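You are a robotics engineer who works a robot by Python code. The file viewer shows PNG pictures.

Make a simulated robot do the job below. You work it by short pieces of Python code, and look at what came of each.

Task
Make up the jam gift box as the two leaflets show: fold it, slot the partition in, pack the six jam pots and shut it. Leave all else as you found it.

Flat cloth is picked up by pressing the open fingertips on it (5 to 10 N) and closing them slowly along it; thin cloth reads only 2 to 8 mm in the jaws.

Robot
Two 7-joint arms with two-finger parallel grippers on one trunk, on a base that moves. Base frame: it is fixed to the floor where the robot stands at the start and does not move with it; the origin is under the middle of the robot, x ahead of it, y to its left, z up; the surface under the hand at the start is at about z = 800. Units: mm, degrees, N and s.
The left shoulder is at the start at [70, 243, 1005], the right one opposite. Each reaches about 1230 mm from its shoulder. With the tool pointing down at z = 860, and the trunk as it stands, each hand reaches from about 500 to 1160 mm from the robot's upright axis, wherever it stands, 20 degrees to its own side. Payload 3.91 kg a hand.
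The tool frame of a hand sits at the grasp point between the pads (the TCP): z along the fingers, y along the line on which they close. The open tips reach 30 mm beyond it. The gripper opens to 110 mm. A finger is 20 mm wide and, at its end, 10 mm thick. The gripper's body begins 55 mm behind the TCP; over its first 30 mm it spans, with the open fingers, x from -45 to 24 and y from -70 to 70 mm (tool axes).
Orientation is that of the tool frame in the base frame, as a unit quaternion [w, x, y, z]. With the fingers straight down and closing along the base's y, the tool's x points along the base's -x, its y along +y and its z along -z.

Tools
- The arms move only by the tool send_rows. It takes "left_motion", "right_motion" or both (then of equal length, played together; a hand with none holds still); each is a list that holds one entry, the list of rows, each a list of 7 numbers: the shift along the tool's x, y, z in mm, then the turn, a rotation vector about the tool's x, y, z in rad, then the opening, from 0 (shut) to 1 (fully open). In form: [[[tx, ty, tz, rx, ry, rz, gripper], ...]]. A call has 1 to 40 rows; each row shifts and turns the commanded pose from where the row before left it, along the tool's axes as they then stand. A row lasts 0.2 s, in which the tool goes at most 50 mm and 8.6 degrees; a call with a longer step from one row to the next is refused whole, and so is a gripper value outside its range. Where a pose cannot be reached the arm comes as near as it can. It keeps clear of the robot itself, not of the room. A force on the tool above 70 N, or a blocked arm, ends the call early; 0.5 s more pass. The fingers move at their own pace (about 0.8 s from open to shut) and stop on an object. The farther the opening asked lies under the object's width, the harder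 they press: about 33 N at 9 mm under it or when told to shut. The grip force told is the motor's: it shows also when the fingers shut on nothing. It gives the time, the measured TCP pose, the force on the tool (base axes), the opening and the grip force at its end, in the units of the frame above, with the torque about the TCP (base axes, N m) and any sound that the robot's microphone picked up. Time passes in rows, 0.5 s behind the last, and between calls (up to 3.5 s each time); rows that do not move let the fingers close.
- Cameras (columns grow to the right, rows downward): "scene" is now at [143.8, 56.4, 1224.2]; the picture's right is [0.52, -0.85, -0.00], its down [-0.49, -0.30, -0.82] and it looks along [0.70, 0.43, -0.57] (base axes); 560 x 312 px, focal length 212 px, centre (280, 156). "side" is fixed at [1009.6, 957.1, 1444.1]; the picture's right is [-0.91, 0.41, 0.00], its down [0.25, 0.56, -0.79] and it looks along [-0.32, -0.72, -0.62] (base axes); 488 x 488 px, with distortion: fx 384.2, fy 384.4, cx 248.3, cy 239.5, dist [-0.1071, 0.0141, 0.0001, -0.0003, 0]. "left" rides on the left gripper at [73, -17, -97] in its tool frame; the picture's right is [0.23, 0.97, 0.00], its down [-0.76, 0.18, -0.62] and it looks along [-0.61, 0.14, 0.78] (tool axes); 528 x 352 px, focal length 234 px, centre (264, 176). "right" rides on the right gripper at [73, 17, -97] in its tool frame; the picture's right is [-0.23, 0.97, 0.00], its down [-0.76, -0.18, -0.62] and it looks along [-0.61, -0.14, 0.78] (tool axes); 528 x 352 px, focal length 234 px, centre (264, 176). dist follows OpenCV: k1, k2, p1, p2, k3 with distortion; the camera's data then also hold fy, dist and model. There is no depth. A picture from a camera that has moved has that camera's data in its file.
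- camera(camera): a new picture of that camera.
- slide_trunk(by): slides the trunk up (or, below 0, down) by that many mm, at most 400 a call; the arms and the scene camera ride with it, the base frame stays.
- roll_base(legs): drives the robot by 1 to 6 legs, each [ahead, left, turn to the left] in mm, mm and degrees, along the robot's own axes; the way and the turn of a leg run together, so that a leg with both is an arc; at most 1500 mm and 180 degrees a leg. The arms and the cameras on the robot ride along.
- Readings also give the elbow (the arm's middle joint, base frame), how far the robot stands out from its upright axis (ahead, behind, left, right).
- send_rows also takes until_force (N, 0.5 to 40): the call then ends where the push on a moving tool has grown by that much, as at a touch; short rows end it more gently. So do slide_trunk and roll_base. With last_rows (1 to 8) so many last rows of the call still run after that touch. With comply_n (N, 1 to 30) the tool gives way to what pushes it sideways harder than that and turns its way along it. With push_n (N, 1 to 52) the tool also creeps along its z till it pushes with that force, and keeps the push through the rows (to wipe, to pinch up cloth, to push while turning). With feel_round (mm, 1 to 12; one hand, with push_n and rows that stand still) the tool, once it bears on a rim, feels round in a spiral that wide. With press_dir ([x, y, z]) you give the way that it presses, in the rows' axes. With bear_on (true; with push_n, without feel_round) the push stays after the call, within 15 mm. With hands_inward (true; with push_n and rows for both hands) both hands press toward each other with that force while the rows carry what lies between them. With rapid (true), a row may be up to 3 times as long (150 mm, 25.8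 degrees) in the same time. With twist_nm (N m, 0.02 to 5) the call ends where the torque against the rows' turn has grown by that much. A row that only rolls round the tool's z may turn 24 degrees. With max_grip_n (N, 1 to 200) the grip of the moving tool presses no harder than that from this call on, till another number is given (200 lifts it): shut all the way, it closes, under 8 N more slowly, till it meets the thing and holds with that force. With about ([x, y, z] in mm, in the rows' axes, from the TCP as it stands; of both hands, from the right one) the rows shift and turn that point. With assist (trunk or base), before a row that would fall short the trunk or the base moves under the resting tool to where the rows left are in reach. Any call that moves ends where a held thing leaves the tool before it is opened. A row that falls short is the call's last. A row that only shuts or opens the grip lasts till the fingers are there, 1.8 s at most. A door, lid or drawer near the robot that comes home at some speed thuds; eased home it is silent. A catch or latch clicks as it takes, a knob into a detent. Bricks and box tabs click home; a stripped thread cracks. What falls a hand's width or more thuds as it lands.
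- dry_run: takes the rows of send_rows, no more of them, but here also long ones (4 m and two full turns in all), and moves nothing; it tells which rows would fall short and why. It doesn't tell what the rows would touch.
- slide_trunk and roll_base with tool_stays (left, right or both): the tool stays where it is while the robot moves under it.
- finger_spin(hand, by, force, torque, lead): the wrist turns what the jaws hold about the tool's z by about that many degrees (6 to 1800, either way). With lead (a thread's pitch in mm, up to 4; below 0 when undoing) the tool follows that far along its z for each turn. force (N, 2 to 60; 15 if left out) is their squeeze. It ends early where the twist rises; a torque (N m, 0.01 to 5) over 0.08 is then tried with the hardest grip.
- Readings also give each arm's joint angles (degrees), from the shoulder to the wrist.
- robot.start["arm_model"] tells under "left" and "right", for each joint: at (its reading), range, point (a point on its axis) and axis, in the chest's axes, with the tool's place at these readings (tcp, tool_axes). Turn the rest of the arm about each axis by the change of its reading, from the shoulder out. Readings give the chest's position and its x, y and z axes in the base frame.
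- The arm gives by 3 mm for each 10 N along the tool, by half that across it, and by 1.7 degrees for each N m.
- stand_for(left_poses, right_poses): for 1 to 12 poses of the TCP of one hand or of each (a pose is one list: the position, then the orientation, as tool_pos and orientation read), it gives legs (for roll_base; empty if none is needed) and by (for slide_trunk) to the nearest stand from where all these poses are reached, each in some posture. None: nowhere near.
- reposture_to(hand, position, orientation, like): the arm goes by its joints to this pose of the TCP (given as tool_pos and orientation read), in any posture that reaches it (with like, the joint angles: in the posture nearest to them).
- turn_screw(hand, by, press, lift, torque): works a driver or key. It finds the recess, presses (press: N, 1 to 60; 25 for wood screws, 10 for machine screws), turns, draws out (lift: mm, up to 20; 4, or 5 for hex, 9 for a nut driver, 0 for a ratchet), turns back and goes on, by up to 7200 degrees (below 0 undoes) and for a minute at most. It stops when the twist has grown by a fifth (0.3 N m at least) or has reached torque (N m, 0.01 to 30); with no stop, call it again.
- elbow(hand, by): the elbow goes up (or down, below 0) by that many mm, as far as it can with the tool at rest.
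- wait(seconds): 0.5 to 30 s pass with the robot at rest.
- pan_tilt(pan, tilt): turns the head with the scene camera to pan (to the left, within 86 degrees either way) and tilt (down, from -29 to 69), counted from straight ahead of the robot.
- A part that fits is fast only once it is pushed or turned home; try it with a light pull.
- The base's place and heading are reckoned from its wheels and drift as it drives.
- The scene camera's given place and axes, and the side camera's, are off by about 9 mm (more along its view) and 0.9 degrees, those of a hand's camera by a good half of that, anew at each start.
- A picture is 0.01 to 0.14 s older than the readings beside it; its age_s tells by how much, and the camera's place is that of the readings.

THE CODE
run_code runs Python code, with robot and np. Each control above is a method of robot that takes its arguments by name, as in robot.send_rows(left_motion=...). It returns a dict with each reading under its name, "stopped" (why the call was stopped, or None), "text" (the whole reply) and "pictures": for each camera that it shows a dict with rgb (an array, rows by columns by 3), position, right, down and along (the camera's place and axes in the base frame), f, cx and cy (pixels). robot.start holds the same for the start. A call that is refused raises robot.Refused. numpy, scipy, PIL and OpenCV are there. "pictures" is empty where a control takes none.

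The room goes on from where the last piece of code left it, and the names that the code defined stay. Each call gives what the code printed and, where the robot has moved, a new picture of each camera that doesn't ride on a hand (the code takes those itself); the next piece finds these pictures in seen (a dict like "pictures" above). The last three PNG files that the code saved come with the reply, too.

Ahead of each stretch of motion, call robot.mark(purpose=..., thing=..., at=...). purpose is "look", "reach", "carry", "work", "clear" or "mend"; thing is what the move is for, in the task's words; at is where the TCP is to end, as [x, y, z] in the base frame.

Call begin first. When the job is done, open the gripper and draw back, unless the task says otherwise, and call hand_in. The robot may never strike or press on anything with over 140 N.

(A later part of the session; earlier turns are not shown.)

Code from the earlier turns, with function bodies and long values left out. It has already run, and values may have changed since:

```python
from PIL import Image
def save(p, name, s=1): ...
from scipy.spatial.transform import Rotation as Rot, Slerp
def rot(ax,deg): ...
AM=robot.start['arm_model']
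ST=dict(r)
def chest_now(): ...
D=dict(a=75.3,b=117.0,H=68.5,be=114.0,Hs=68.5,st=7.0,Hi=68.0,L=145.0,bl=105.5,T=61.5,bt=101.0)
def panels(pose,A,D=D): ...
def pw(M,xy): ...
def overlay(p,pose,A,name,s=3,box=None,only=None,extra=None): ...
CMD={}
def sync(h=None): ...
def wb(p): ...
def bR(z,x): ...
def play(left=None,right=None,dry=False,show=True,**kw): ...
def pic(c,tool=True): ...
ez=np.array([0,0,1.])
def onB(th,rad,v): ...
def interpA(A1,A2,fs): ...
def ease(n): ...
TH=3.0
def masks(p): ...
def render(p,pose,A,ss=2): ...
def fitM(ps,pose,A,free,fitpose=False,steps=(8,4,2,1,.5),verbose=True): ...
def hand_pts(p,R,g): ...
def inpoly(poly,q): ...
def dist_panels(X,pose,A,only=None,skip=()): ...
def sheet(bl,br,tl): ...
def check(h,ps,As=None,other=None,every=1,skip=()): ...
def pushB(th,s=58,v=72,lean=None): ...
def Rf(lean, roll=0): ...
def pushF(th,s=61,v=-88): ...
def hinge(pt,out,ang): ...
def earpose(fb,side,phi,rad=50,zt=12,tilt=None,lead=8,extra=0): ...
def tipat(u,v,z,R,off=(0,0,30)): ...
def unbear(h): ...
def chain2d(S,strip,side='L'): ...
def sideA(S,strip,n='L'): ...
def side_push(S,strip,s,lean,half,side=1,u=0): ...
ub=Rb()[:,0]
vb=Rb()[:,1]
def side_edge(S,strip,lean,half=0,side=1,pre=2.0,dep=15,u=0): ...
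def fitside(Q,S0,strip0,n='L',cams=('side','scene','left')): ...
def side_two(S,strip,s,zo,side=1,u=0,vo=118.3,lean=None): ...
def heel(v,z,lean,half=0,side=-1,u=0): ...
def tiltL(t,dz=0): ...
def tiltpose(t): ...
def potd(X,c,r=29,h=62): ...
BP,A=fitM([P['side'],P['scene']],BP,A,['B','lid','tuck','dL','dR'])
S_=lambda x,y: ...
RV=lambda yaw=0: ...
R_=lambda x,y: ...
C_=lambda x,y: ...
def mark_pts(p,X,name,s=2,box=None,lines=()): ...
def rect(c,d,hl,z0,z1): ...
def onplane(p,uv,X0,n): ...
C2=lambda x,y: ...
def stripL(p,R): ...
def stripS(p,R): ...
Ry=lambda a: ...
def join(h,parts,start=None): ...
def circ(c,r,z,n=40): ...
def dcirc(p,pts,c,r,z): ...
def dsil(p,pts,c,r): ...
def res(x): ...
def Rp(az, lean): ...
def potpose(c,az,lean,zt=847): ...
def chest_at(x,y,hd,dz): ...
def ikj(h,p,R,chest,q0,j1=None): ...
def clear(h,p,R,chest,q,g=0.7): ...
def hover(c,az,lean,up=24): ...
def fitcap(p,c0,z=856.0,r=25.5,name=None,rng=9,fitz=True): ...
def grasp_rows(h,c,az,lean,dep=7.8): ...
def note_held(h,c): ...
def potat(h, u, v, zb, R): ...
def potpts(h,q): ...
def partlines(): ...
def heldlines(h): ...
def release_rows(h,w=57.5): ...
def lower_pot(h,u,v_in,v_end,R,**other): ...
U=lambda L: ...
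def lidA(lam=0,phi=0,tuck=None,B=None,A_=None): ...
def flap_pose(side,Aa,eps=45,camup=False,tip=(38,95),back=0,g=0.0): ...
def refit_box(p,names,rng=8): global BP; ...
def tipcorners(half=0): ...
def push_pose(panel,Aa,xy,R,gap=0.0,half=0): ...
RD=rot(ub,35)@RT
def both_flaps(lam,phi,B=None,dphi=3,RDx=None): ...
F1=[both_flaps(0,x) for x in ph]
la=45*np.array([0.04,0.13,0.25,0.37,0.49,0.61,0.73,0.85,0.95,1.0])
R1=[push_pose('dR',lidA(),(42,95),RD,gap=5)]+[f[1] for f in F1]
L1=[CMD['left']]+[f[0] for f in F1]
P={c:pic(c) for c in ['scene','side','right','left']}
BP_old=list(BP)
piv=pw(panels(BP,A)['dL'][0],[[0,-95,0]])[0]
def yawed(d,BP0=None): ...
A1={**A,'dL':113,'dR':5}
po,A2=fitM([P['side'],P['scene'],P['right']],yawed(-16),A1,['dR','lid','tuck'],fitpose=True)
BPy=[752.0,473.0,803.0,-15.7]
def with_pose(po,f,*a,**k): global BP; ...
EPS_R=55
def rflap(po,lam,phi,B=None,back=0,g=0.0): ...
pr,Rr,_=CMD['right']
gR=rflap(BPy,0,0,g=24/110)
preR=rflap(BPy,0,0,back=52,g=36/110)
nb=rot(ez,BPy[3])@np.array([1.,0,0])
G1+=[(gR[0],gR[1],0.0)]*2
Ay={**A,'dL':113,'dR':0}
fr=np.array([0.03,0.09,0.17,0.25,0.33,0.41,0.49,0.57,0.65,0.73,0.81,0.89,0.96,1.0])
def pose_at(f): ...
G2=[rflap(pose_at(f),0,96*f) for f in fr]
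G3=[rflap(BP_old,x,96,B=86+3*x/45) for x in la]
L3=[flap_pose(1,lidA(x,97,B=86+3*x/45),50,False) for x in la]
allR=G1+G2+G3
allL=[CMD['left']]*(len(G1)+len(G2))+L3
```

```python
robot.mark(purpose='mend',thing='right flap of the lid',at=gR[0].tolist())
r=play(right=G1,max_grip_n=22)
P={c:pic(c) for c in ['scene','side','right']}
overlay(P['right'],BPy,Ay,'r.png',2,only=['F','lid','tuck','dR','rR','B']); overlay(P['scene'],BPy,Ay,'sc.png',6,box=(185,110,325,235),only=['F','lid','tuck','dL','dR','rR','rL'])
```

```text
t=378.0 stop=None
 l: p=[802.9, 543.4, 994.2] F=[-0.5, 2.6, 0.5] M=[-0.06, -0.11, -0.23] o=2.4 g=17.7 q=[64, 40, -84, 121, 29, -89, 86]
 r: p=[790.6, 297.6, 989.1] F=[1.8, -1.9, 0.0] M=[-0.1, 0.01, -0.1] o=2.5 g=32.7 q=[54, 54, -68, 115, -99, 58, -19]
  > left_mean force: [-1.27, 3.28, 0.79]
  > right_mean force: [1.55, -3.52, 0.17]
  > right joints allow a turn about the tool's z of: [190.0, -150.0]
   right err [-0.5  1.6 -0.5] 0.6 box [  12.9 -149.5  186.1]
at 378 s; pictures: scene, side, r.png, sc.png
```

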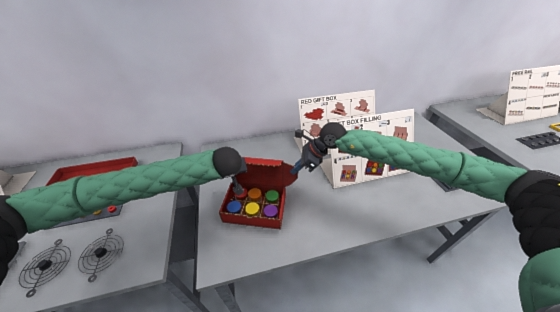

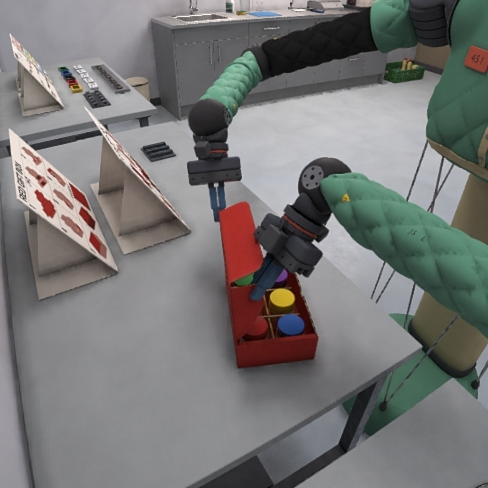

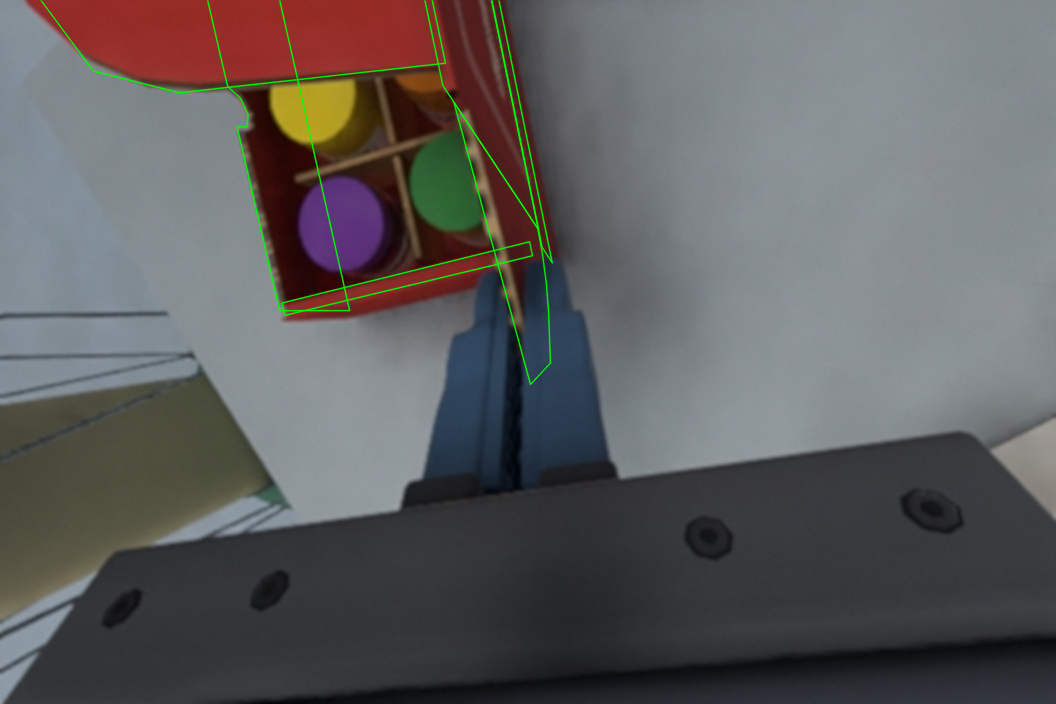

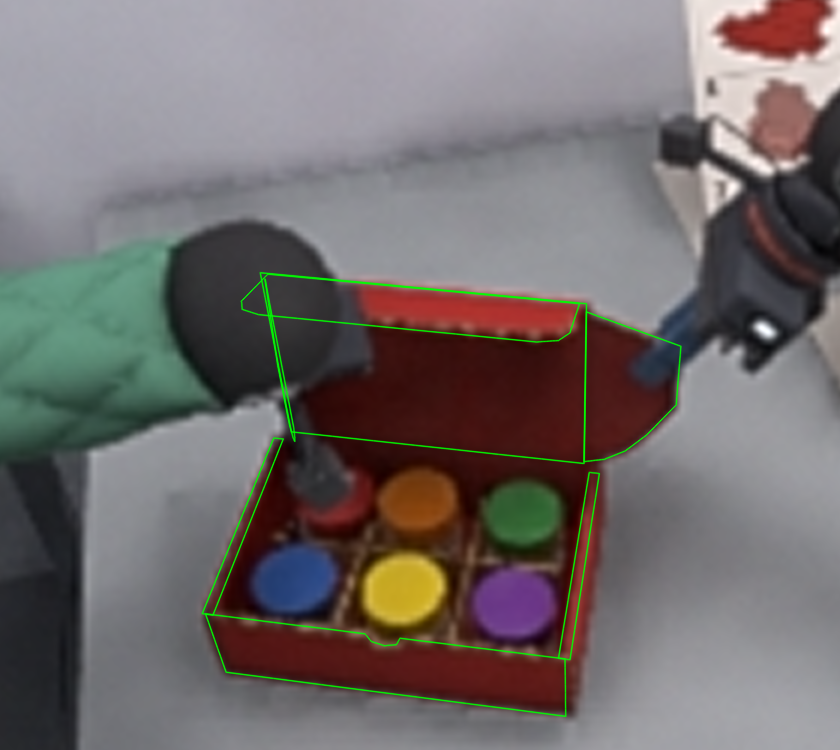

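```python
print(D,TH,EPS_R)
ps={c:pic(c) for c in ['scene','side','right','left']}
```

```text
{'a': 74.45587167917714, 'b': 115.9471670196079, 'H': 68.87864466473127, 'be': 113.09605686792736, 'Hs': 68.5, 'st': 7.0, 'Hi': 67.57843049386909, 'L': 145.7371235239312, 'bl': 104.5729807303066, 'T': 62.23728027278551, 'bt': 100.08081757293252} 3.0 55
at 378 s; pictures: none, as the robot has not moved
```

```python
Anow={**A,'dL':113,'dR':0}
overlay(ps['scene'],BPy,Anow,'a.png',s=3,box=(130,20,480,300))
overlay(ps['side'],BPy,Anow,'b.png',s=4,box=(120,100,400,380))
save(ps['right'],'c.png',2)
print(np.round(wb(CMD['left'][0])),np.round(wb(CMD['right'][0])))
check('right',G2,As=[{**A,'dL':100,'dR':96*f} for f in fr],every=2,skip=('dR',))
```

```text
[ 29.  98. 188.] [  13. -151.  187.]
0 [  13 -151  187] fing (59, 'lid') body (58, 'dR') cam (81, 'tuck') arm (148, 'tuck') hands 133 leaf 121 zmin 158 q [54, 53, -68, 114, -100, 58, -17] 
2 [  11 -148  187] fing (58, 'lid') body (63, 'dR') cam (80, 'tuck') arm (146, 'tuck') hands 128 leaf 129 zmin 159 q [53, 53, -68, 117, -110, 58, -1] 
4 [  10 -143  188] fing (56, 'lid') body (63, 'tuck') cam (77, 'tuck') arm (141, 'tuck') hands 122 leaf 142 zmin 160 q [51, 52, -67, 120, -121, 61, 17] 
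6 [  11 -135  189] fing (47, 'tuck') body (53, 'tuck') cam (71, 'tuck') arm (133, 'tuck') hands 103 leaf 160 zmin 160 q [50, 50, -66, 121, -131, 67, 33] 
8 [  14 -125  189] fing (37, 'tuck') body (41, 'tuck') cam (63, 'tuck') arm (124, 'tuck') hands 85 leaf 172 zmin 161 q [49, 47, -65, 122, -139, 75, 47] 
10 [  20 -113  189] fing (26, 'tuck') body (26, 'tuck') cam (58, 'tuck') arm (113, 'tuck') hands 70 leaf 186 zmin 161 q [49, 42, -65, 121, -145, 84, 60] 
12 [  28 -102  190] fing (12, 'tuck') body (14, 'tuck') cam (57, 'tuck') arm (102, 'tuck') hands 46 leaf 200 zmin 161 q [49, 38, -65, 120, -150, 92, 70] 
13 [ 31 -99 189] fing (8, 'tuck') body (12, 'tuck') cam (57, 'tuck') arm (99, 'tuck') hands 39 leaf 204 zmin 161 q [49, 37, -65, 119, -151, 95, 72]
at 378 s; pictures: a.png, b.png, c.png
```

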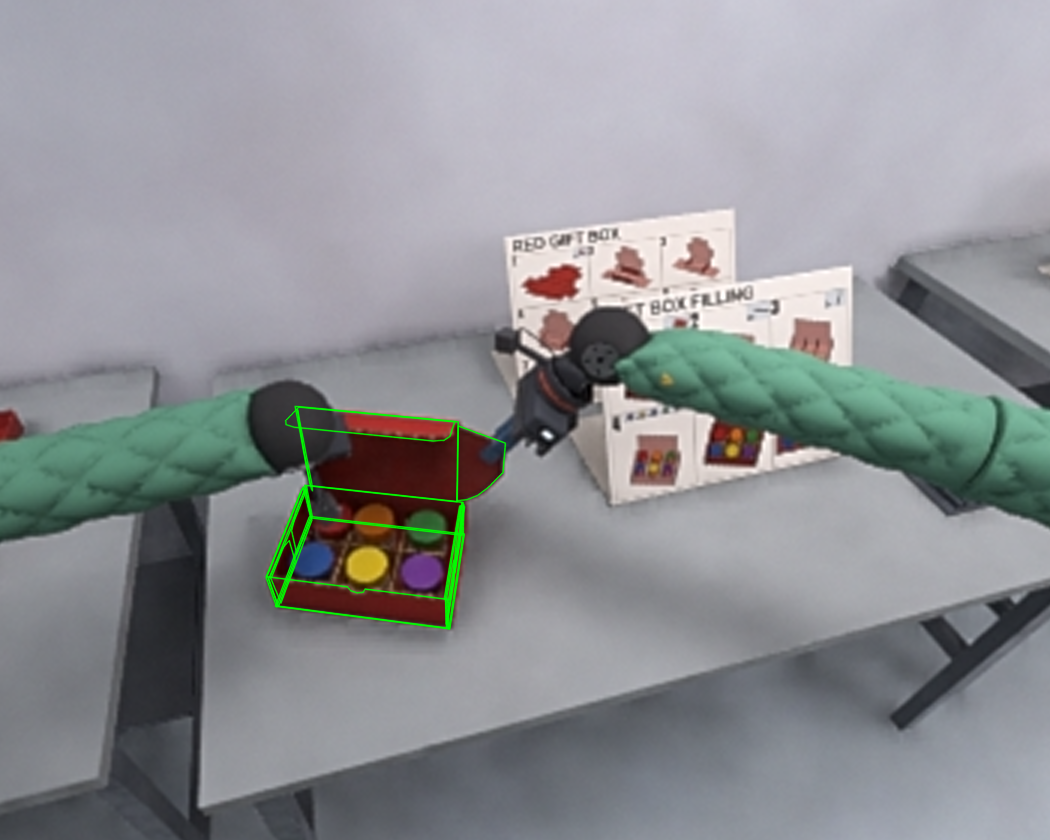

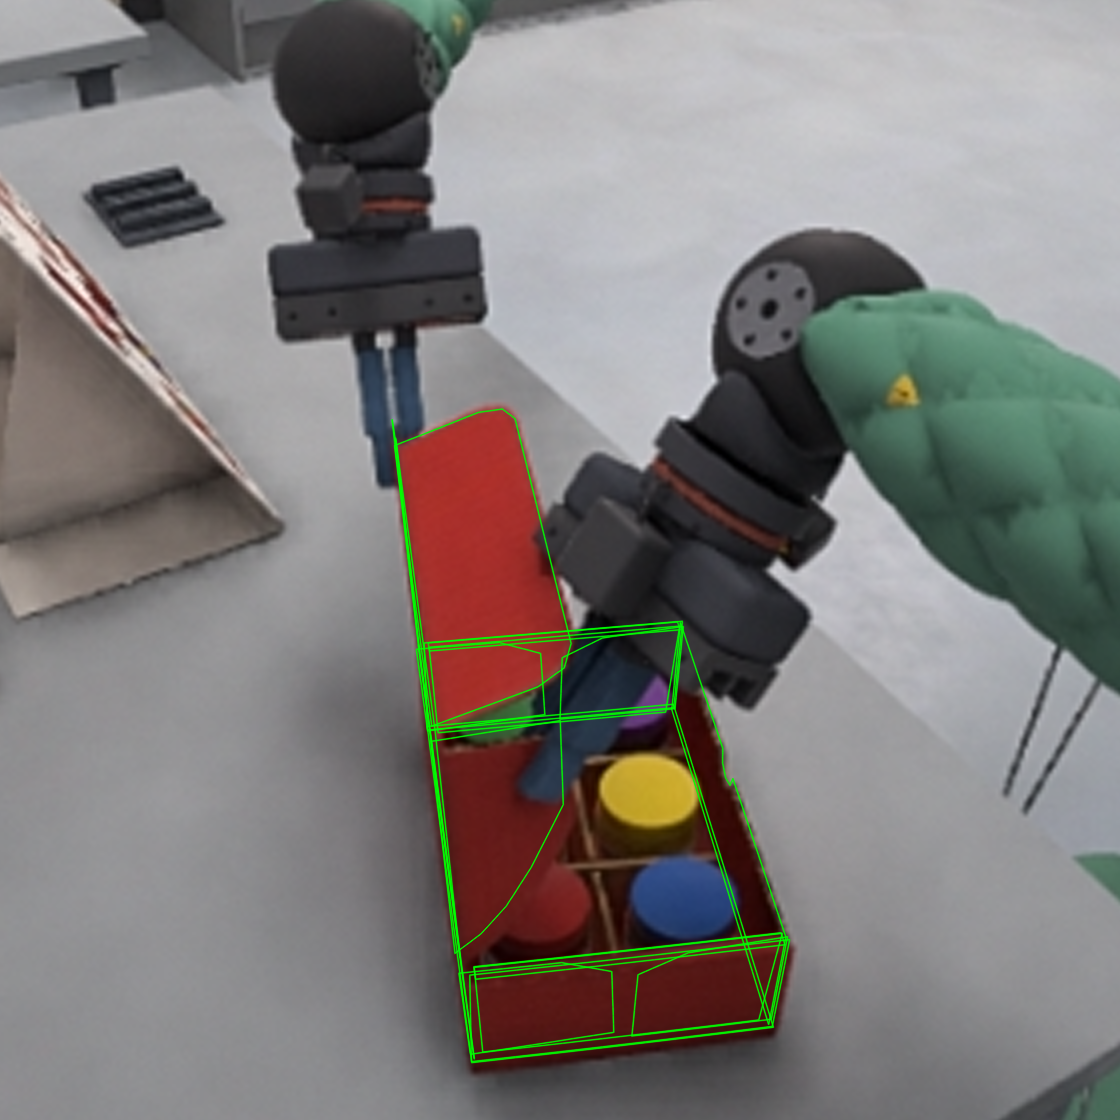

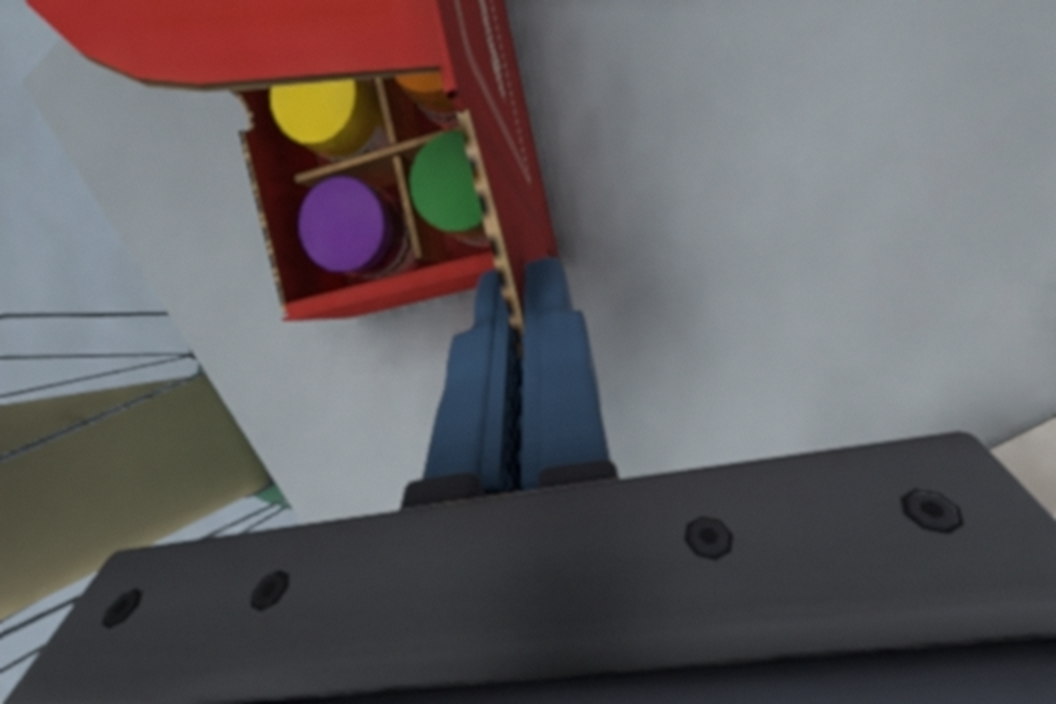

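```python
robot.mark(purpose='work',thing='right lid flap',at=[float(x) for x in G2[-1][0]])
r=play(right=G2)
ps={c:pic(c) for c in ['scene','side','right','left']}
Anow={**A,'dL':97,'dR':96}
overlay(ps['scene'],BP_old,Anow,'a.png',s=4,box=(170,100,370,260))
overlay(ps['side'],BP_old,Anow,'b.png',s=4,box=(150,140,370,380))
save(ps['right'],'c.png',2)
```

```text
t=381.1 stop=None
 l: p=[803.1, 546.5, 992.5] F=[2.0, 5.4, 2.2] M=[0.11, -0.23, 0.25] o=2.4 g=17.3 q=[64, 40, -84, 121, 29, -90, 87]
 r: p=[805.4, 350.9, 991.6] F=[-2.7, -5.3, 1.2] M=[0.06, 0.26, -0.2] o=2.2 g=20.4 q=[50, 38, -66, 120, -151, 95, 74]
  > right joints allow a turn about the tool's z of: [120.0, -290.0]
   right err [-2.4  2.4 -0.9] 0.8 box [ 28.4 -96.4 188.6]
at 381 s; pictures: scene, side, a.png, b.png, c.png
```

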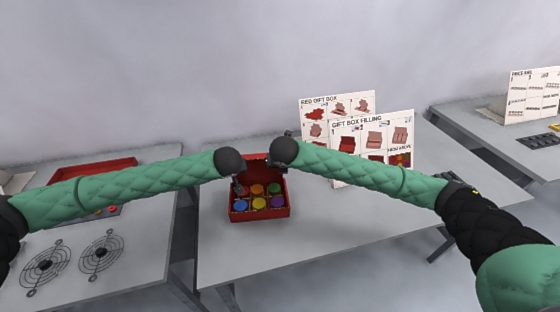

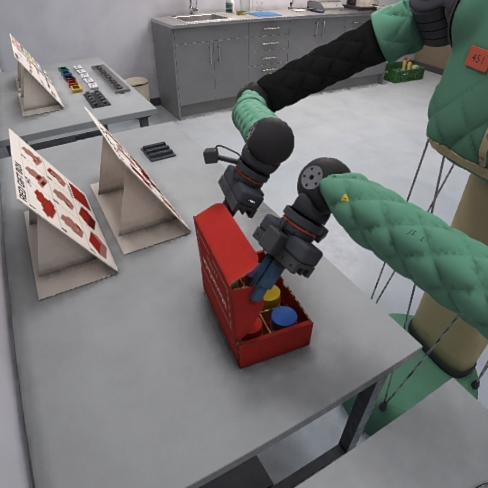

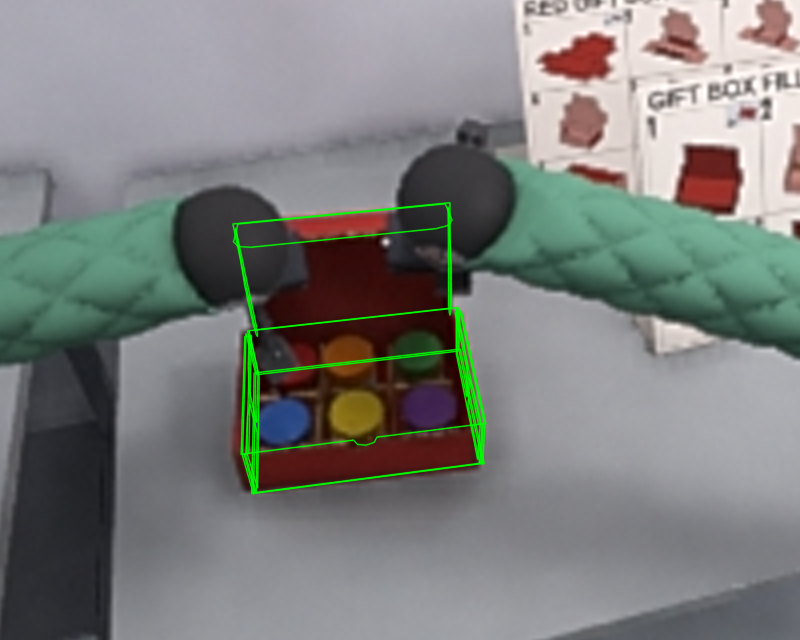

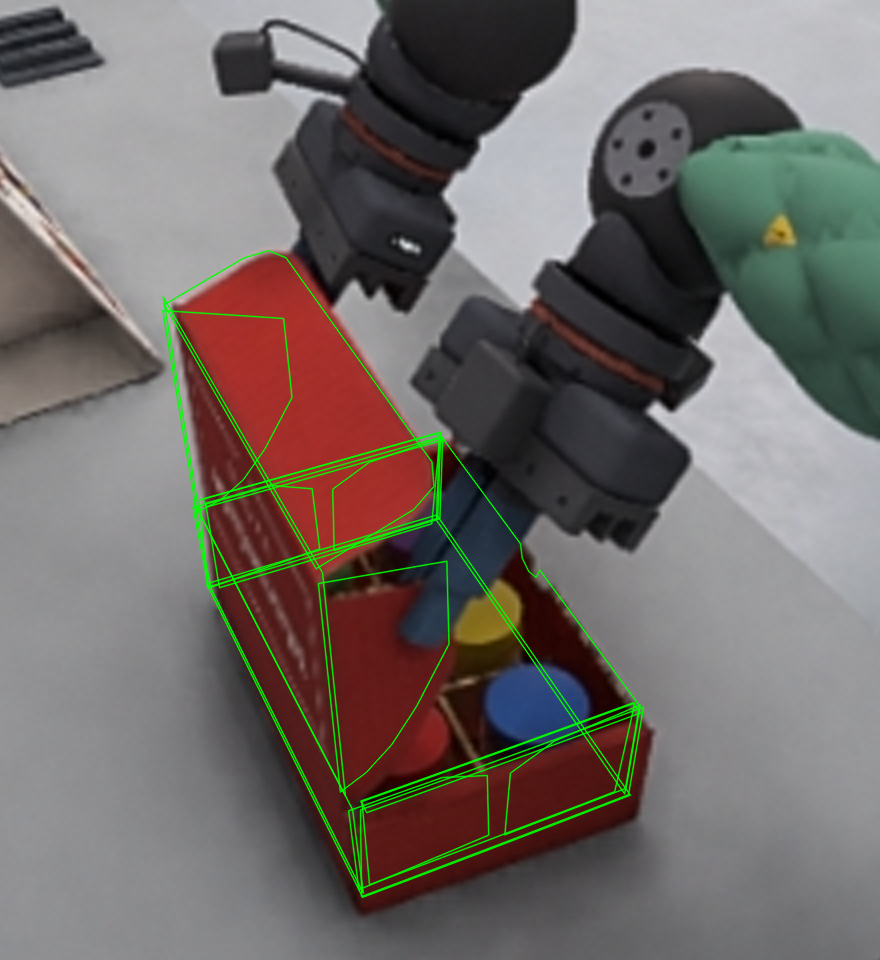

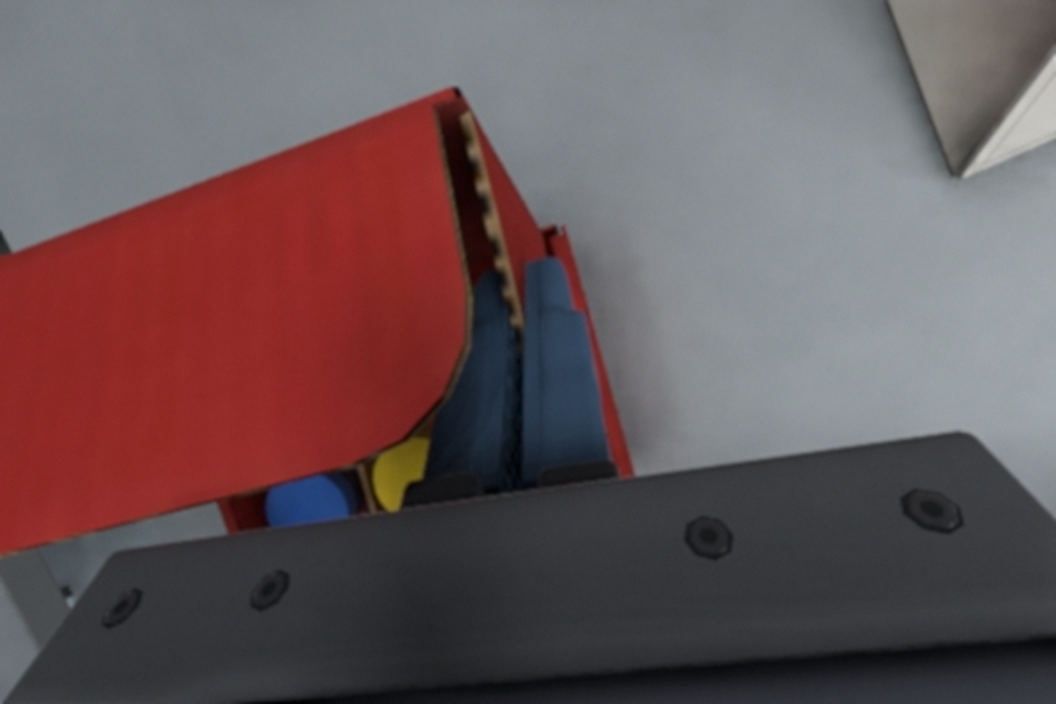

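```python
po,Af=fitM([ps['scene'],ps['side']],BP_old,Anow,['B','lid','tuck'],fitpose=True)
po2,Af2=fitM([ps['scene'],ps['side'],ps['right'],ps['left']],BP_old,Anow,['B','lid','tuck'],fitpose=True)
overlay(ps['scene'],po2,Af2,'a.png',s=5,box=(190,120,330,240))
overlay(ps['side'],po2,Af2,'b.png',s=5,box=(170,180,340,380))
i1=overlay(ps['right'],po2,Af2,None,s=2); i2=overlay(ps['left'],po2,Af2,None,s=2)
Image.fromarray(np.concatenate([i1,i2])).save('c.png')
```

```text
fitM [774.46 454.73 803.    -2.55] {'B': 86.5, 'lid': 0.5, 'tuck': 71.5} 232
fitM [773.96 452.48 803.    -1.75] {'B': 86.0, 'lid': 1.0, 'tuck': 71.5} 503
at 381 s; pictures: a.png, b.png, c.png
```

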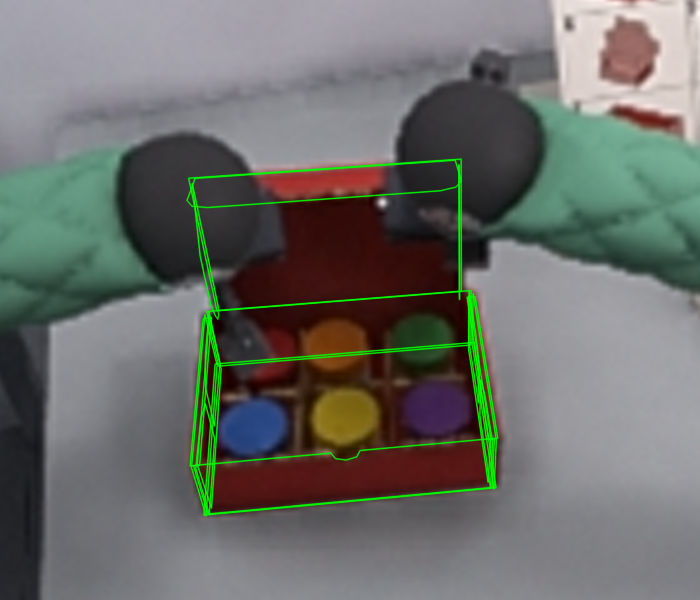

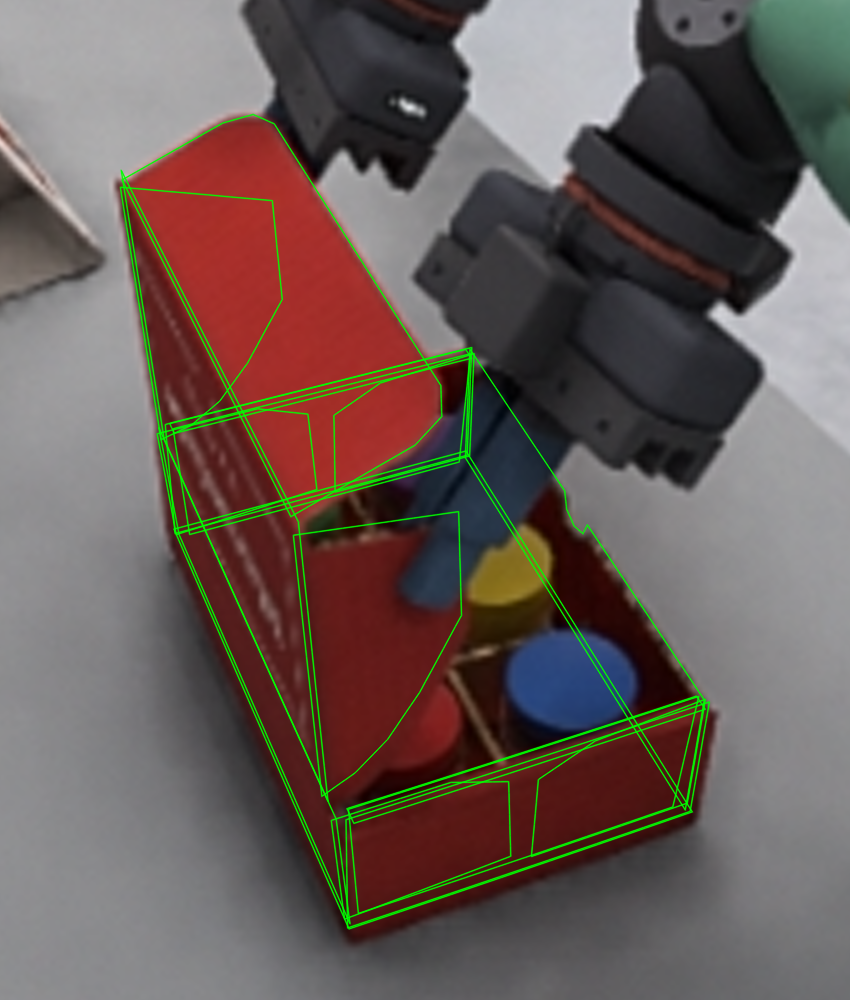

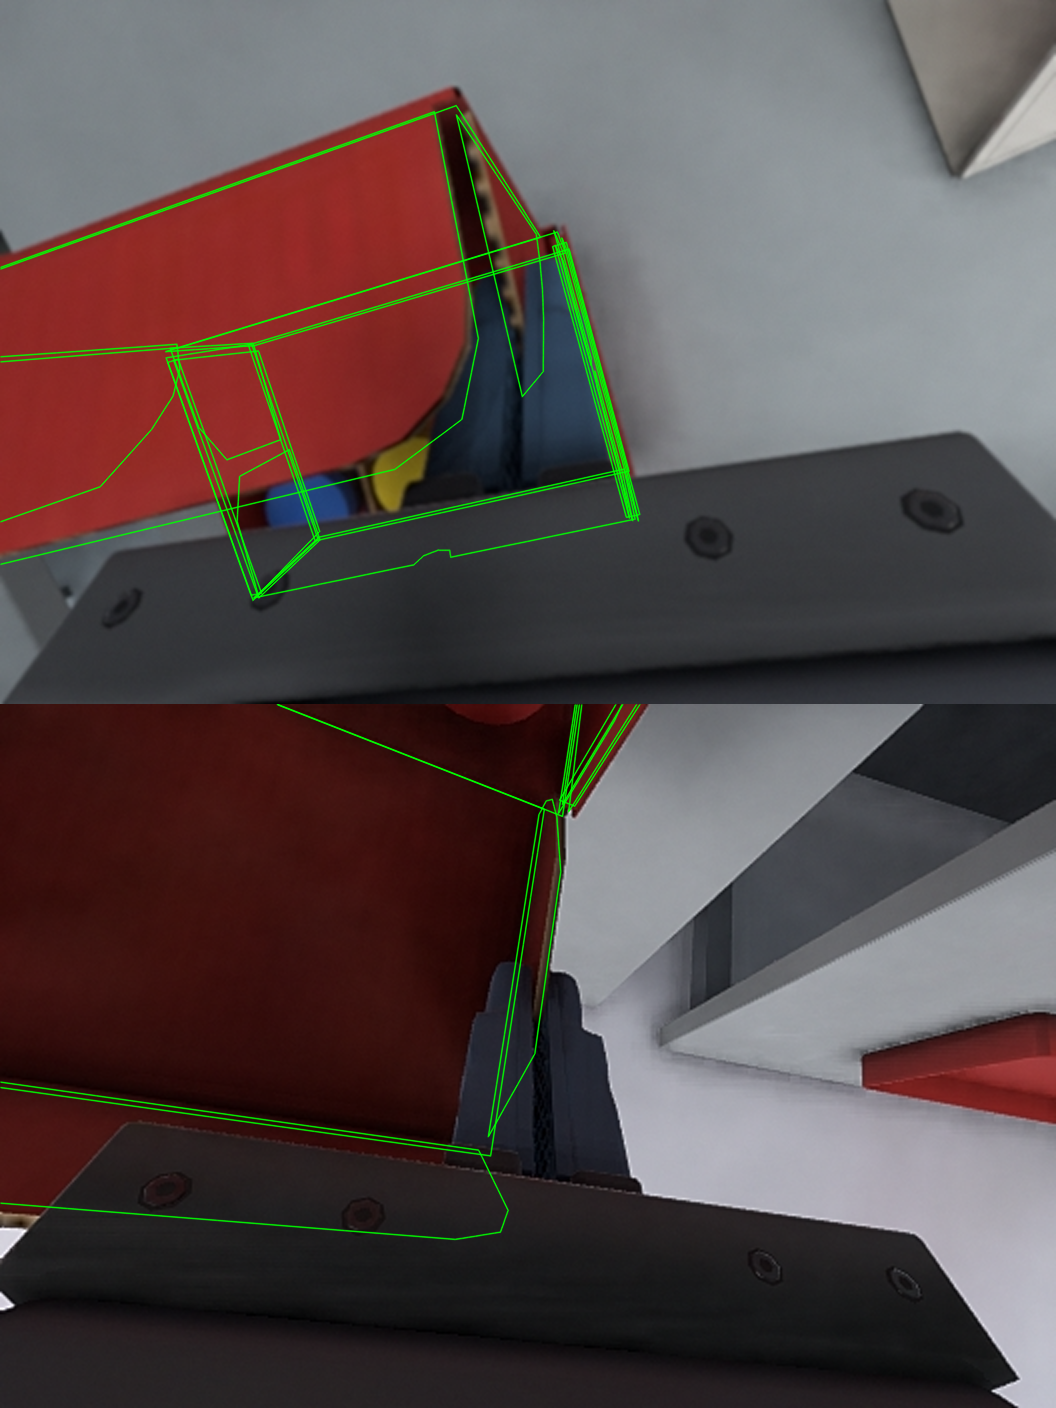

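```python
print([j['range'] for j in robot.start['arm_model']['right']['joints']] if 'joints' in robot.start['arm_model']['right'] else robot.start['arm_model']['right'])
la_=np.linspace(3,48,16)
TL=[flap_pose(1,lidA(x,97,B=86+3*min(x/45,1)),50,False) for x in la_]
TR=[rflap(BP_old,x,96,B=86+3*min(x/45,1)) for x in la_]
r=play(left=TL,right=TR,dry=True)
```

```text
{'at': [88.16, 23.06, -68.39, 104.11, -86.82, 110.44, -98.76], 'range': [[-66.0, 170.0], [-23.0, 147.0], [-147.0, 147.0], [2.0, 144.0], [-164.0, 164.0], [-115.0, 115.0], [-172.0, 172.0]], 'point': [[62.2, -159.9, 0.6], [62.2, -246.5, 0.2], [211.4, -310.0, -3.6], [573.5, -426.5, 0.8], [632.0, -285.4, 60.3], [678.7, 28.2, 181.7], [679.5, 28.6, 126.7]], 'axis': [[0.0, -1.0, -0.004], [-0.0243, 0.004, -0.9997], [0.9198, -0.3916, -0.0239], [-0.1216, -0.3425, 0.9316], [0.1375, 0.9237, 0.3576], [-0.9882, 0.1524, -0.0134], [0.0146, 0.0067, -0.9999]], 'slides': [False, False, False, False, False, False, False], 'tcp': [681.4, 29.5, -8.3], 'tool_axes': [[-0.9999, 0.0001, -0.0146], [0.0, 1.0, 0.0067], [0.0146, 0.0067, -0.9999]]}
right hand would fall short: row 10, 11, 12, 13, 14, 15, 16 (row 10: joint 3, 5 at its end (1 is at the shoulder); short by 8.0 mm and 3.0 degrees; another posture of the arm reaches the last pose; with assist the robot looks for a place from which the rows are in reach)
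at 381 s; pictures: scene, side
```

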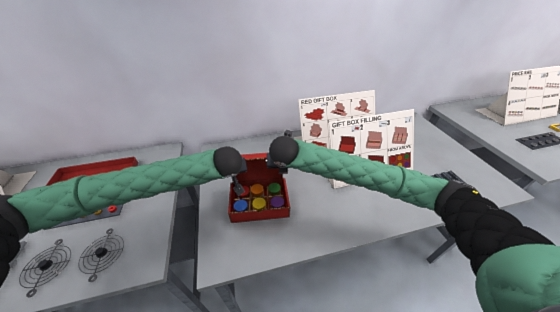

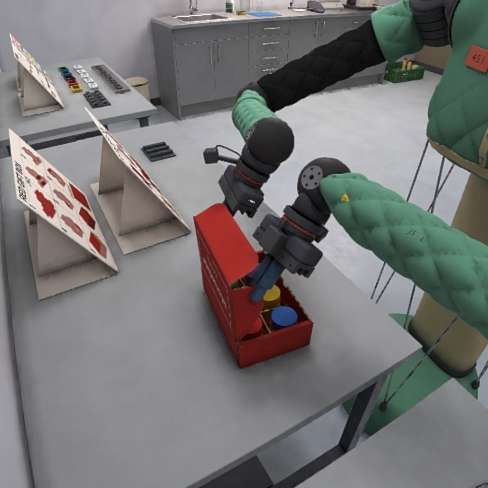

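```python
c0,Ac=chest_now(); print(c0, ST['trunk travel'] if 'trunk travel' in ST else [l for l in ST['text'].split('\n') if 'trunk' in l])
AMr=AM['right']['range']
import copy
def free_ik(h,p,R,chest,q0,j1):
    old=AM[h]['range']; rg=copy.deepcopy(old); rg[4]=[-300,300]; rg[6]=[-300,300]; AM[h]['range']=rg
    try: return ikj(h,p,R,chest,q0,j1)
    finally: AM[h]['range']=old
for dz in [-300,-150,0,100]:
    for idx in [8,12,15]:
        out=[]
        for j1 in [0,20,40,60,80,100,120]:
            q,e=free_ik('right',TR[idx][0],TR[idx][1],(c0+[0,0,dz],Ac),np.array(ST['right_joint angles']),j1)
            out.append((np.round(q).astype(int).tolist(),round(e)))
        print(dz,round(la_[idx]),[(o[0][0],o[0][4],o[0][5],o[1]) for o in out])
```

```text
[ 104.2  444.6 1347.3] ['trunk travel left (down, up): [-793.0, 147.0]']
-300 27 [(22, -209, 100, 0), (22, -209, 100, 0), (40, -178, 113, 0), (60, -161, 108, 0), (80, -151, 101, 0), (100, -145, 93, 0), (120, -141, 82, 0)]
-300 39 [(12, -207, 82, 0), (21, -201, 93, 0), (40, -187, 102, 0), (60, -177, 103, 0), (80, -169, 101, 0), (100, -163, 97, 0), (120, -157, 90, 0)]
-300 48 [(4, -205, 66, 0), (20, -204, 85, 0), (40, -197, 95, 0), (60, -190, 100, 0), (80, -183, 101, 0), (100, -176, 101, 0), (119, -167, 98, 0)]
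-150 27 [(4, -205, 79, 0), (20, -191, 95, 0), (40, -179, 97, 0), (60, -171, 96, 0), (80, -165, 93, 0), (100, -159, 87, 0), (119, -154, 78, 0)]
-150 39 [(1, -205, 69, 0), (20, -201, 85, 0), (40, -195, 91, 0), (60, -189, 95, 0), (80, -182, 96, 0), (100, -174, 96, 0), (115, -165, 92, 0)]
-150 48 [(1, -213, 61, 0), (20, -212, 78, 0), (40, -208, 88, 0), (60, -202, 95, 0), (80, -195, 100, 0), (99, -183, 104, 0), (108, -175, 103, 0)]
0 27 [(1, -201, 72, 0), (20, -194, 82, 0), (40, -188, 86, 0), (60, -182, 87, 0), (80, -176, 87, 0), (99, -168, 84, 0), (104, -165, 82, 0)]
0 39 [(0, -213, 62, 0), (20, -210, 76, 0), (40, -205, 84, 0), (60, -199, 90, 0), (80, -190, 95, 0), (96, -177, 96, 0), (96, -177, 96, 0)]
0 48 [(0, -226, 56, 0), (20, -223, 73, 0), (40, -218, 84, 0), (60, -210, 93, 0), (80, -198, 102, 0), (91, -186, 105, 0), (91, -186, 105, 0)]
100 27 [(1, -204, 64, 0), (20, -199, 75, 0), (40, -194, 80, 0), (60, -188, 83, 0), (80, -180, 84, 0), (93, -172, 83, 0), (93, -172, 83, 0)]
100 39 [(0, -220, 56, 0), (20, -216, 71, 0), (40, -211, 80, 0), (60, -203, 88, 0), (80, -190, 94, 0), (86, -183, 96, 0), (86, -183, 96, 0)]
100 48 [(0, -236, 53, 0), (20, -230, 70, 0), (40, -222, 83, 0), (60, -212, 93, 0), (79, -193, 103, 0), (81, -191, 104, 0), (81, -191, 104, 0)]
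at 381 s; pictures: none, as the robot has not moved
```

```python
BPn=[774.2,453.2,803.0,-2.0]
print(ub,vb)
def RE(lean=35,fw=0): return rot(ub,lean)@rot(vb,-fw)@bR([0,0,-1],[1,0,0])
print(np.round(RE(35,10),2),np.round(RD,2))
for name,Rx in [('RE35',RE(35,0)),('RE40,15',RE(40,15)),('RD',RD)]:
    print(name)
    Ls=[];Rs=[];As=[]
    for lam,phi in [(0,62),(0,80),(0,100),(15,100),(30,100),(45,100)]:
        Aa=lidA(lam,phi,B=86+3*lam/45); As.append(Aa)
        Rs.append(push_pose('dR',Aa,(42,95),Rx)); Ls.append(flap_pose(1,lidA(lam,97,B=86+3*lam/45),50,False))
    check('right',Rs,As=As,other=Ls,skip=('dR',))
```

```text
[1.   0.01 0.  ] [-0.01  1.    0.  ]
[[ 0.99  0.01  0.17]
 [-0.09 -0.82  0.57]
 [ 0.14 -0.57 -0.81]] [[-0.01  1.   -0.01]
 [ 0.82  0.01  0.57]
 [ 0.57 -0.   -0.82]]
RE35
0 [  53 -152  188] fing (30, 'lid') body (50, 'tuck') cam (98, 'lid') arm (145, 'tuck') hands 152 leaf 66 zmin 160 q [38, 39, -40, 105, -100, 83, 45] 
1 [  45 -139  189] fing (30, 'lid') body (43, 'tuck') cam (87, 'lid') arm (134, 'tuck') hands 137 leaf 81 zmin 161 q [37, 39, -41, 106, -101, 83, 46] 
2 [  41 -124  189] fing (24, 'tuck') body (35, 'tuck') cam (79, 'tuck') arm (123, 'tuck') hands 122 leaf 96 zmin 161 q [38, 38, -41, 107, -102, 82, 48] 
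3 [  16 -124  176] fing (24, 'tuck') body (36, 'tuck') cam (73, 'lid') arm (125, 'tuck') hands 129 leaf 104 zmin 148 q [35, 39, -41, 110, -103, 81, 48] 
4 [  -5 -124  157] fing (18, 'lid') body (34, 'lid') cam (76, 'lid') arm (121, 'lid') hands 137 leaf 109 zmin 129 q [33, 40, -42, 111, -104, 80, 49] 
5 [ -20 -124  134] fing (13, 'lid') body (32, 'lid') cam (86, 'lid') arm (119, 'lid') hands 138 leaf 112 zmin 106 q [30, 41, -42, 112, -105, 78, 48] 
RE40,15
0 [  46 -154  186] fing (32, 'lid') body (53, 'tuck') cam (110, 'tuck') arm (147, 'dR') hands 154 leaf 74 zmin 158 q [34, 45, -42, 112, -108, 65, 50] 
1 [  37 -141  186] fing (31, 'lid') body (48, 'tuck') cam (97, 'tuck') arm (142, 'tuck') hands 140 leaf 89 zmin 158 q [34, 44, -42, 113, -110, 65, 52] 
2 [  34 -123  187] fing (28, 'tuck') body (37, 'tuck') cam (83, 'tuck') arm (128, 'tuck') hands 121 leaf 103 zmin 158 q [34, 43, -43, 114, -111, 65, 54] 
3 [   9 -123  174] fing (26, 'tuck') body (36, 'tuck') cam (82, 'lid') arm (125, 'tuck') hands 125 leaf 115 zmin 145 q [32, 44, -43, 116, -113, 64, 55] 
4 [ -12 -124  155] fing (25, 'tuck') body (37, 'tuck') cam (78, 'lid') arm (126, 'tuck') hands 132 leaf 123 zmin 127 q [29, 45, -44, 118, -114, 62, 55] 
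5 [ -27 -124  132] fing (19, 'lid') body (36, 'lid') cam (81, 'lid') arm (124, 'lid') hands 136 leaf 125 zmin 103 q [27, 46, -44, 118, -116, 60, 55] 
RD
0 [  53 -152  188] fing (30, 'lid') body (66, 'dR') cam (81, 'tuck') arm (145, 'tuck') hands 145 leaf 93 zmin 160 q [40, 42, -45, 105, -98, 79, -45] 
1 [  45 -140  189] fing (30, 'lid') body (54, 'tuck') cam (74, 'tuck') arm (135, 'tuck') hands 131 leaf 108 zmin 161 q [40, 41, -45, 106, -99, 79, -43] 
2 [  41 -125  189] fing (28, 'lid') body (41, 'tuck') cam (66, 'tuck') arm (124, 'tuck') hands 117 leaf 123 zmin 161 q [40, 40, -46, 107, -100, 79, -42] 
3 [  16 -125  176] fing (23, 'lid') body (41, 'lid') cam (69, 'tuck') arm (125, 'tuck') hands 130 leaf 132 zmin 148 q [38, 42, -46, 110, -101, 78, -41] 
4 [  -5 -125  157] fing (19, 'lid') body (37, 'lid') cam (67, 'lid') arm (122, 'lid') hands 138 leaf 138 zmin 129 q [36, 43, -46, 111, -102, 76, -41] 
5 [ -20 -125  134] fing (16, 'lid') body (36, 'lid') cam (65, 'lid') arm (120, 'lid') hands 139 leaf 140 zmin 106 q [34, 44, -47, 112, -103, 74, -41]
at 381 s; pictures: none, as the robot has not moved
```

```python
RP=RE(40,15)
def slerpR(Ra,Rb_,f): return Slerp([0,1],Rot.from_matrix([Ra,Rb_]))([f]).as_matrix()[0]
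w1=[rflap(BP_old,0,88),rflap(BP_old,0,80),rflap(BP_old,0,73,g=0.08),rflap(BP_old,0,68,g=0.2)]
w2=[rflap(BP_old,0,67,back=20,g=0.2),rflap(BP_old,0,65,back=42,g=0.2)]
Ab=lidA(0,58)
w3=[with_pose(BPn,push_pose,'dR',Ab,(64,136),slerpR(w2[-1][1],RP,0.45),12,3), with_pose(BPn,push_pose,'dR',Ab,(52,116),slerpR(w2[-1][1],RP,0.85),14,0), with_pose(BPn,push_pose,'dR',Ab,(42,98),RP,9,0)]
H1=join('right',[(w1,60,35),(w2,80,40),(w3,90,40)])
print(len(H1))
with_pose(BPn,check,'right',H1,As={**A,'dL':97,'dR':60},every=1)
r=play(right=H1,dry=True)
```

```text
14
0 [  37 -107  190] fing (0, 'dR') body (12, 'tuck') cam (58, 'tuck') arm (97, 'tuck') hands 46 leaf 198 zmin 161 q [50, 39, -66, 119, -149, 91, 70] 
1 [  37 -113  190] fing (0, 'dR') body (14, 'tuck') cam (57, 'tuck') arm (101, 'tuck') hands 62 leaf 187 zmin 161 q [50, 41, -66, 120, -147, 86, 64] 
2 [  39 -120  189] fing (0, 'dR') body (16, 'tuck') cam (57, 'tuck') arm (105, 'tuck') hands 73 leaf 176 zmin 161 q [50, 43, -66, 120, -144, 81, 57] 
3 [  41 -126  189] fing (0, 'dR') body (19, 'tuck') cam (58, 'tuck') arm (108, 'tuck') hands 82 leaf 166 zmin 161 q [50, 45, -66, 120, -140, 76, 51] 
4 [  41 -132  192] fing (6, 'dR') body (25, 'tuck') cam (62, 'tuck') arm (114, 'tuck') hands 89 leaf 160 zmin 163 q [51, 46, -66, 120, -138, 74, 46] 
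5 [  32 -136  208] fing (7, 'dR') body (43, 'tuck') cam (79, 'tuck') arm (133, 'tuck') hands 93 leaf 167 zmin 179 q [51, 47, -65, 122, -136, 74, 45] 
6 [  25 -141  222] fing (10, 'dR') body (61, 'tuck') cam (96, 'tuck') arm (150, 'tuck') hands 98 leaf 172 zmin 194 q [52, 49, -65, 123, -134, 74, 44] 
7 [  26 -152  227] fing (12, 'dR') body (70, 'tuck') cam (106, 'tuck') arm (160, 'tuck') hands 112 leaf 162 zmin 197 q [51, 50, -63, 123, -130, 72, 45] 
8 [  31 -168  229] fing (18, 'dR') body (78, 'tuck') cam (119, 'tuck') arm (172, 'tuck') hands 136 leaf 143 zmin 198 q [50, 52, -60, 121, -123, 69, 46] 
9 [  37 -175  230] fing (24, 'dR') body (85, 'tuck') cam (131, 'tuck') arm (180, 'tuck') hands 151 leaf 130 zmin 199 q [49, 53, -58, 119, -117, 66, 48] 
10 [  42 -174  224] fing (20, 'dR') body (84, 'tuck') cam (132, 'tuck') arm (179, 'tuck') hands 156 leaf 115 zmin 193 q [47, 53, -56, 117, -113, 63, 50] 
11 [  47 -173  211] fing (15, 'dR') body (78, 'tuck') cam (130, 'tuck') arm (174, 'tuck') hands 160 leaf 93 zmin 182 q [45, 52, -55, 115, -108, 60, 51] 
12 [  51 -169  197] fing (12, 'dR') body (69, 'tuck') cam (125, 'tuck') arm (163, 'dR') hands 161 leaf 78 zmin 169 q [43, 51, -54, 113, -105, 58, 52] 
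13 [  54 -165  189] fing (9, 'dR') body (62, 'tuck') cam (120, 'lid') arm (155, 'dR') hands 160 leaf 72 zmin 160 q [42, 51, -54, 112, -104, 57, 52] 
every row is in reach
at 381 s; pictures: scene, side
```

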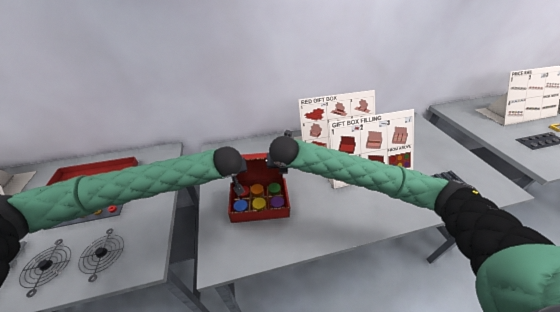

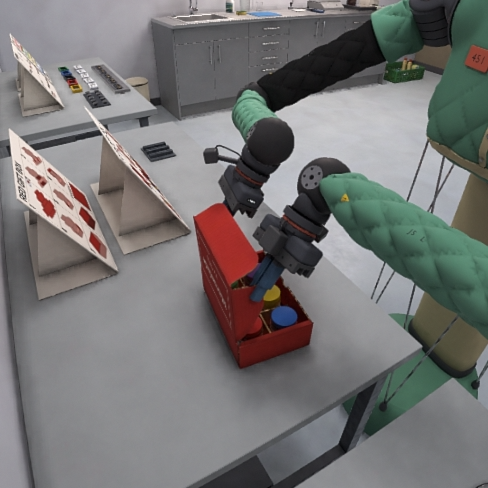

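```python
w1=[rflap(BP_old,0,88),rflap(BP_old,0,80,g=0.02),rflap(BP_old,0,73,g=0.2),rflap(BP_old,0,66,g=0.24)]
H1=join('right',[(w1,60,35)])
robot.mark(purpose='clear',thing='right lid flap',at=[float(x) for x in H1[-1][0]])
r=play(right=H1)
ps={c:pic(c) for c in ['scene','side','right','left']}
Anow={**A,'dL':97,'dR':60}
po2,Af2=fitM([ps['scene'],ps['side'],ps['right'],ps['left']],BPn,Anow,['B','lid','dR'],fitpose=True)
overlay(ps['scene'],po2,Af2,'a.png',s=5,box=(190,120,330,240))
overlay(ps['side'],po2,Af2,'b.png',s=5,box=(170,180,340,380))
i1=overlay(ps['right'],po2,Af2,None,s=2); i2=overlay(ps['left'],po2,Af2,None,s=2)
Image.fromarray(np.concatenate([i1,i2])).save('c.png')
```

```text
t=383.0 stop=None
 l: p=[802.8, 546.0, 992.3] F=[0.4, 4.6, 2.0] M=[0.1, -0.14, 0.24] o=2.4 g=17.2 q=[63, 40, -84, 121, 29, -90, 87]
 r: p=[811.2, 323.0, 991.9] F=[-0.2, -1.2, 0.0] M=[0.0, 0.02, 0.01] o=26.6 g=0.1 q=[51, 47, -66, 121, -137, 73, 45]
  > right joints allow a turn about the tool's z of: [170.0, -270.0]
   right err [-1.4  2.6 -0.4] 0.4 box [  33.8 -124.4  188.9]
fitM [775.95 452.2  803.    -2.8 ] {'B': 86.0, 'lid': 1.0, 'dR': 59.0} 601
at 383 s; pictures: scene, side, a.png, b.png, c.png
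```

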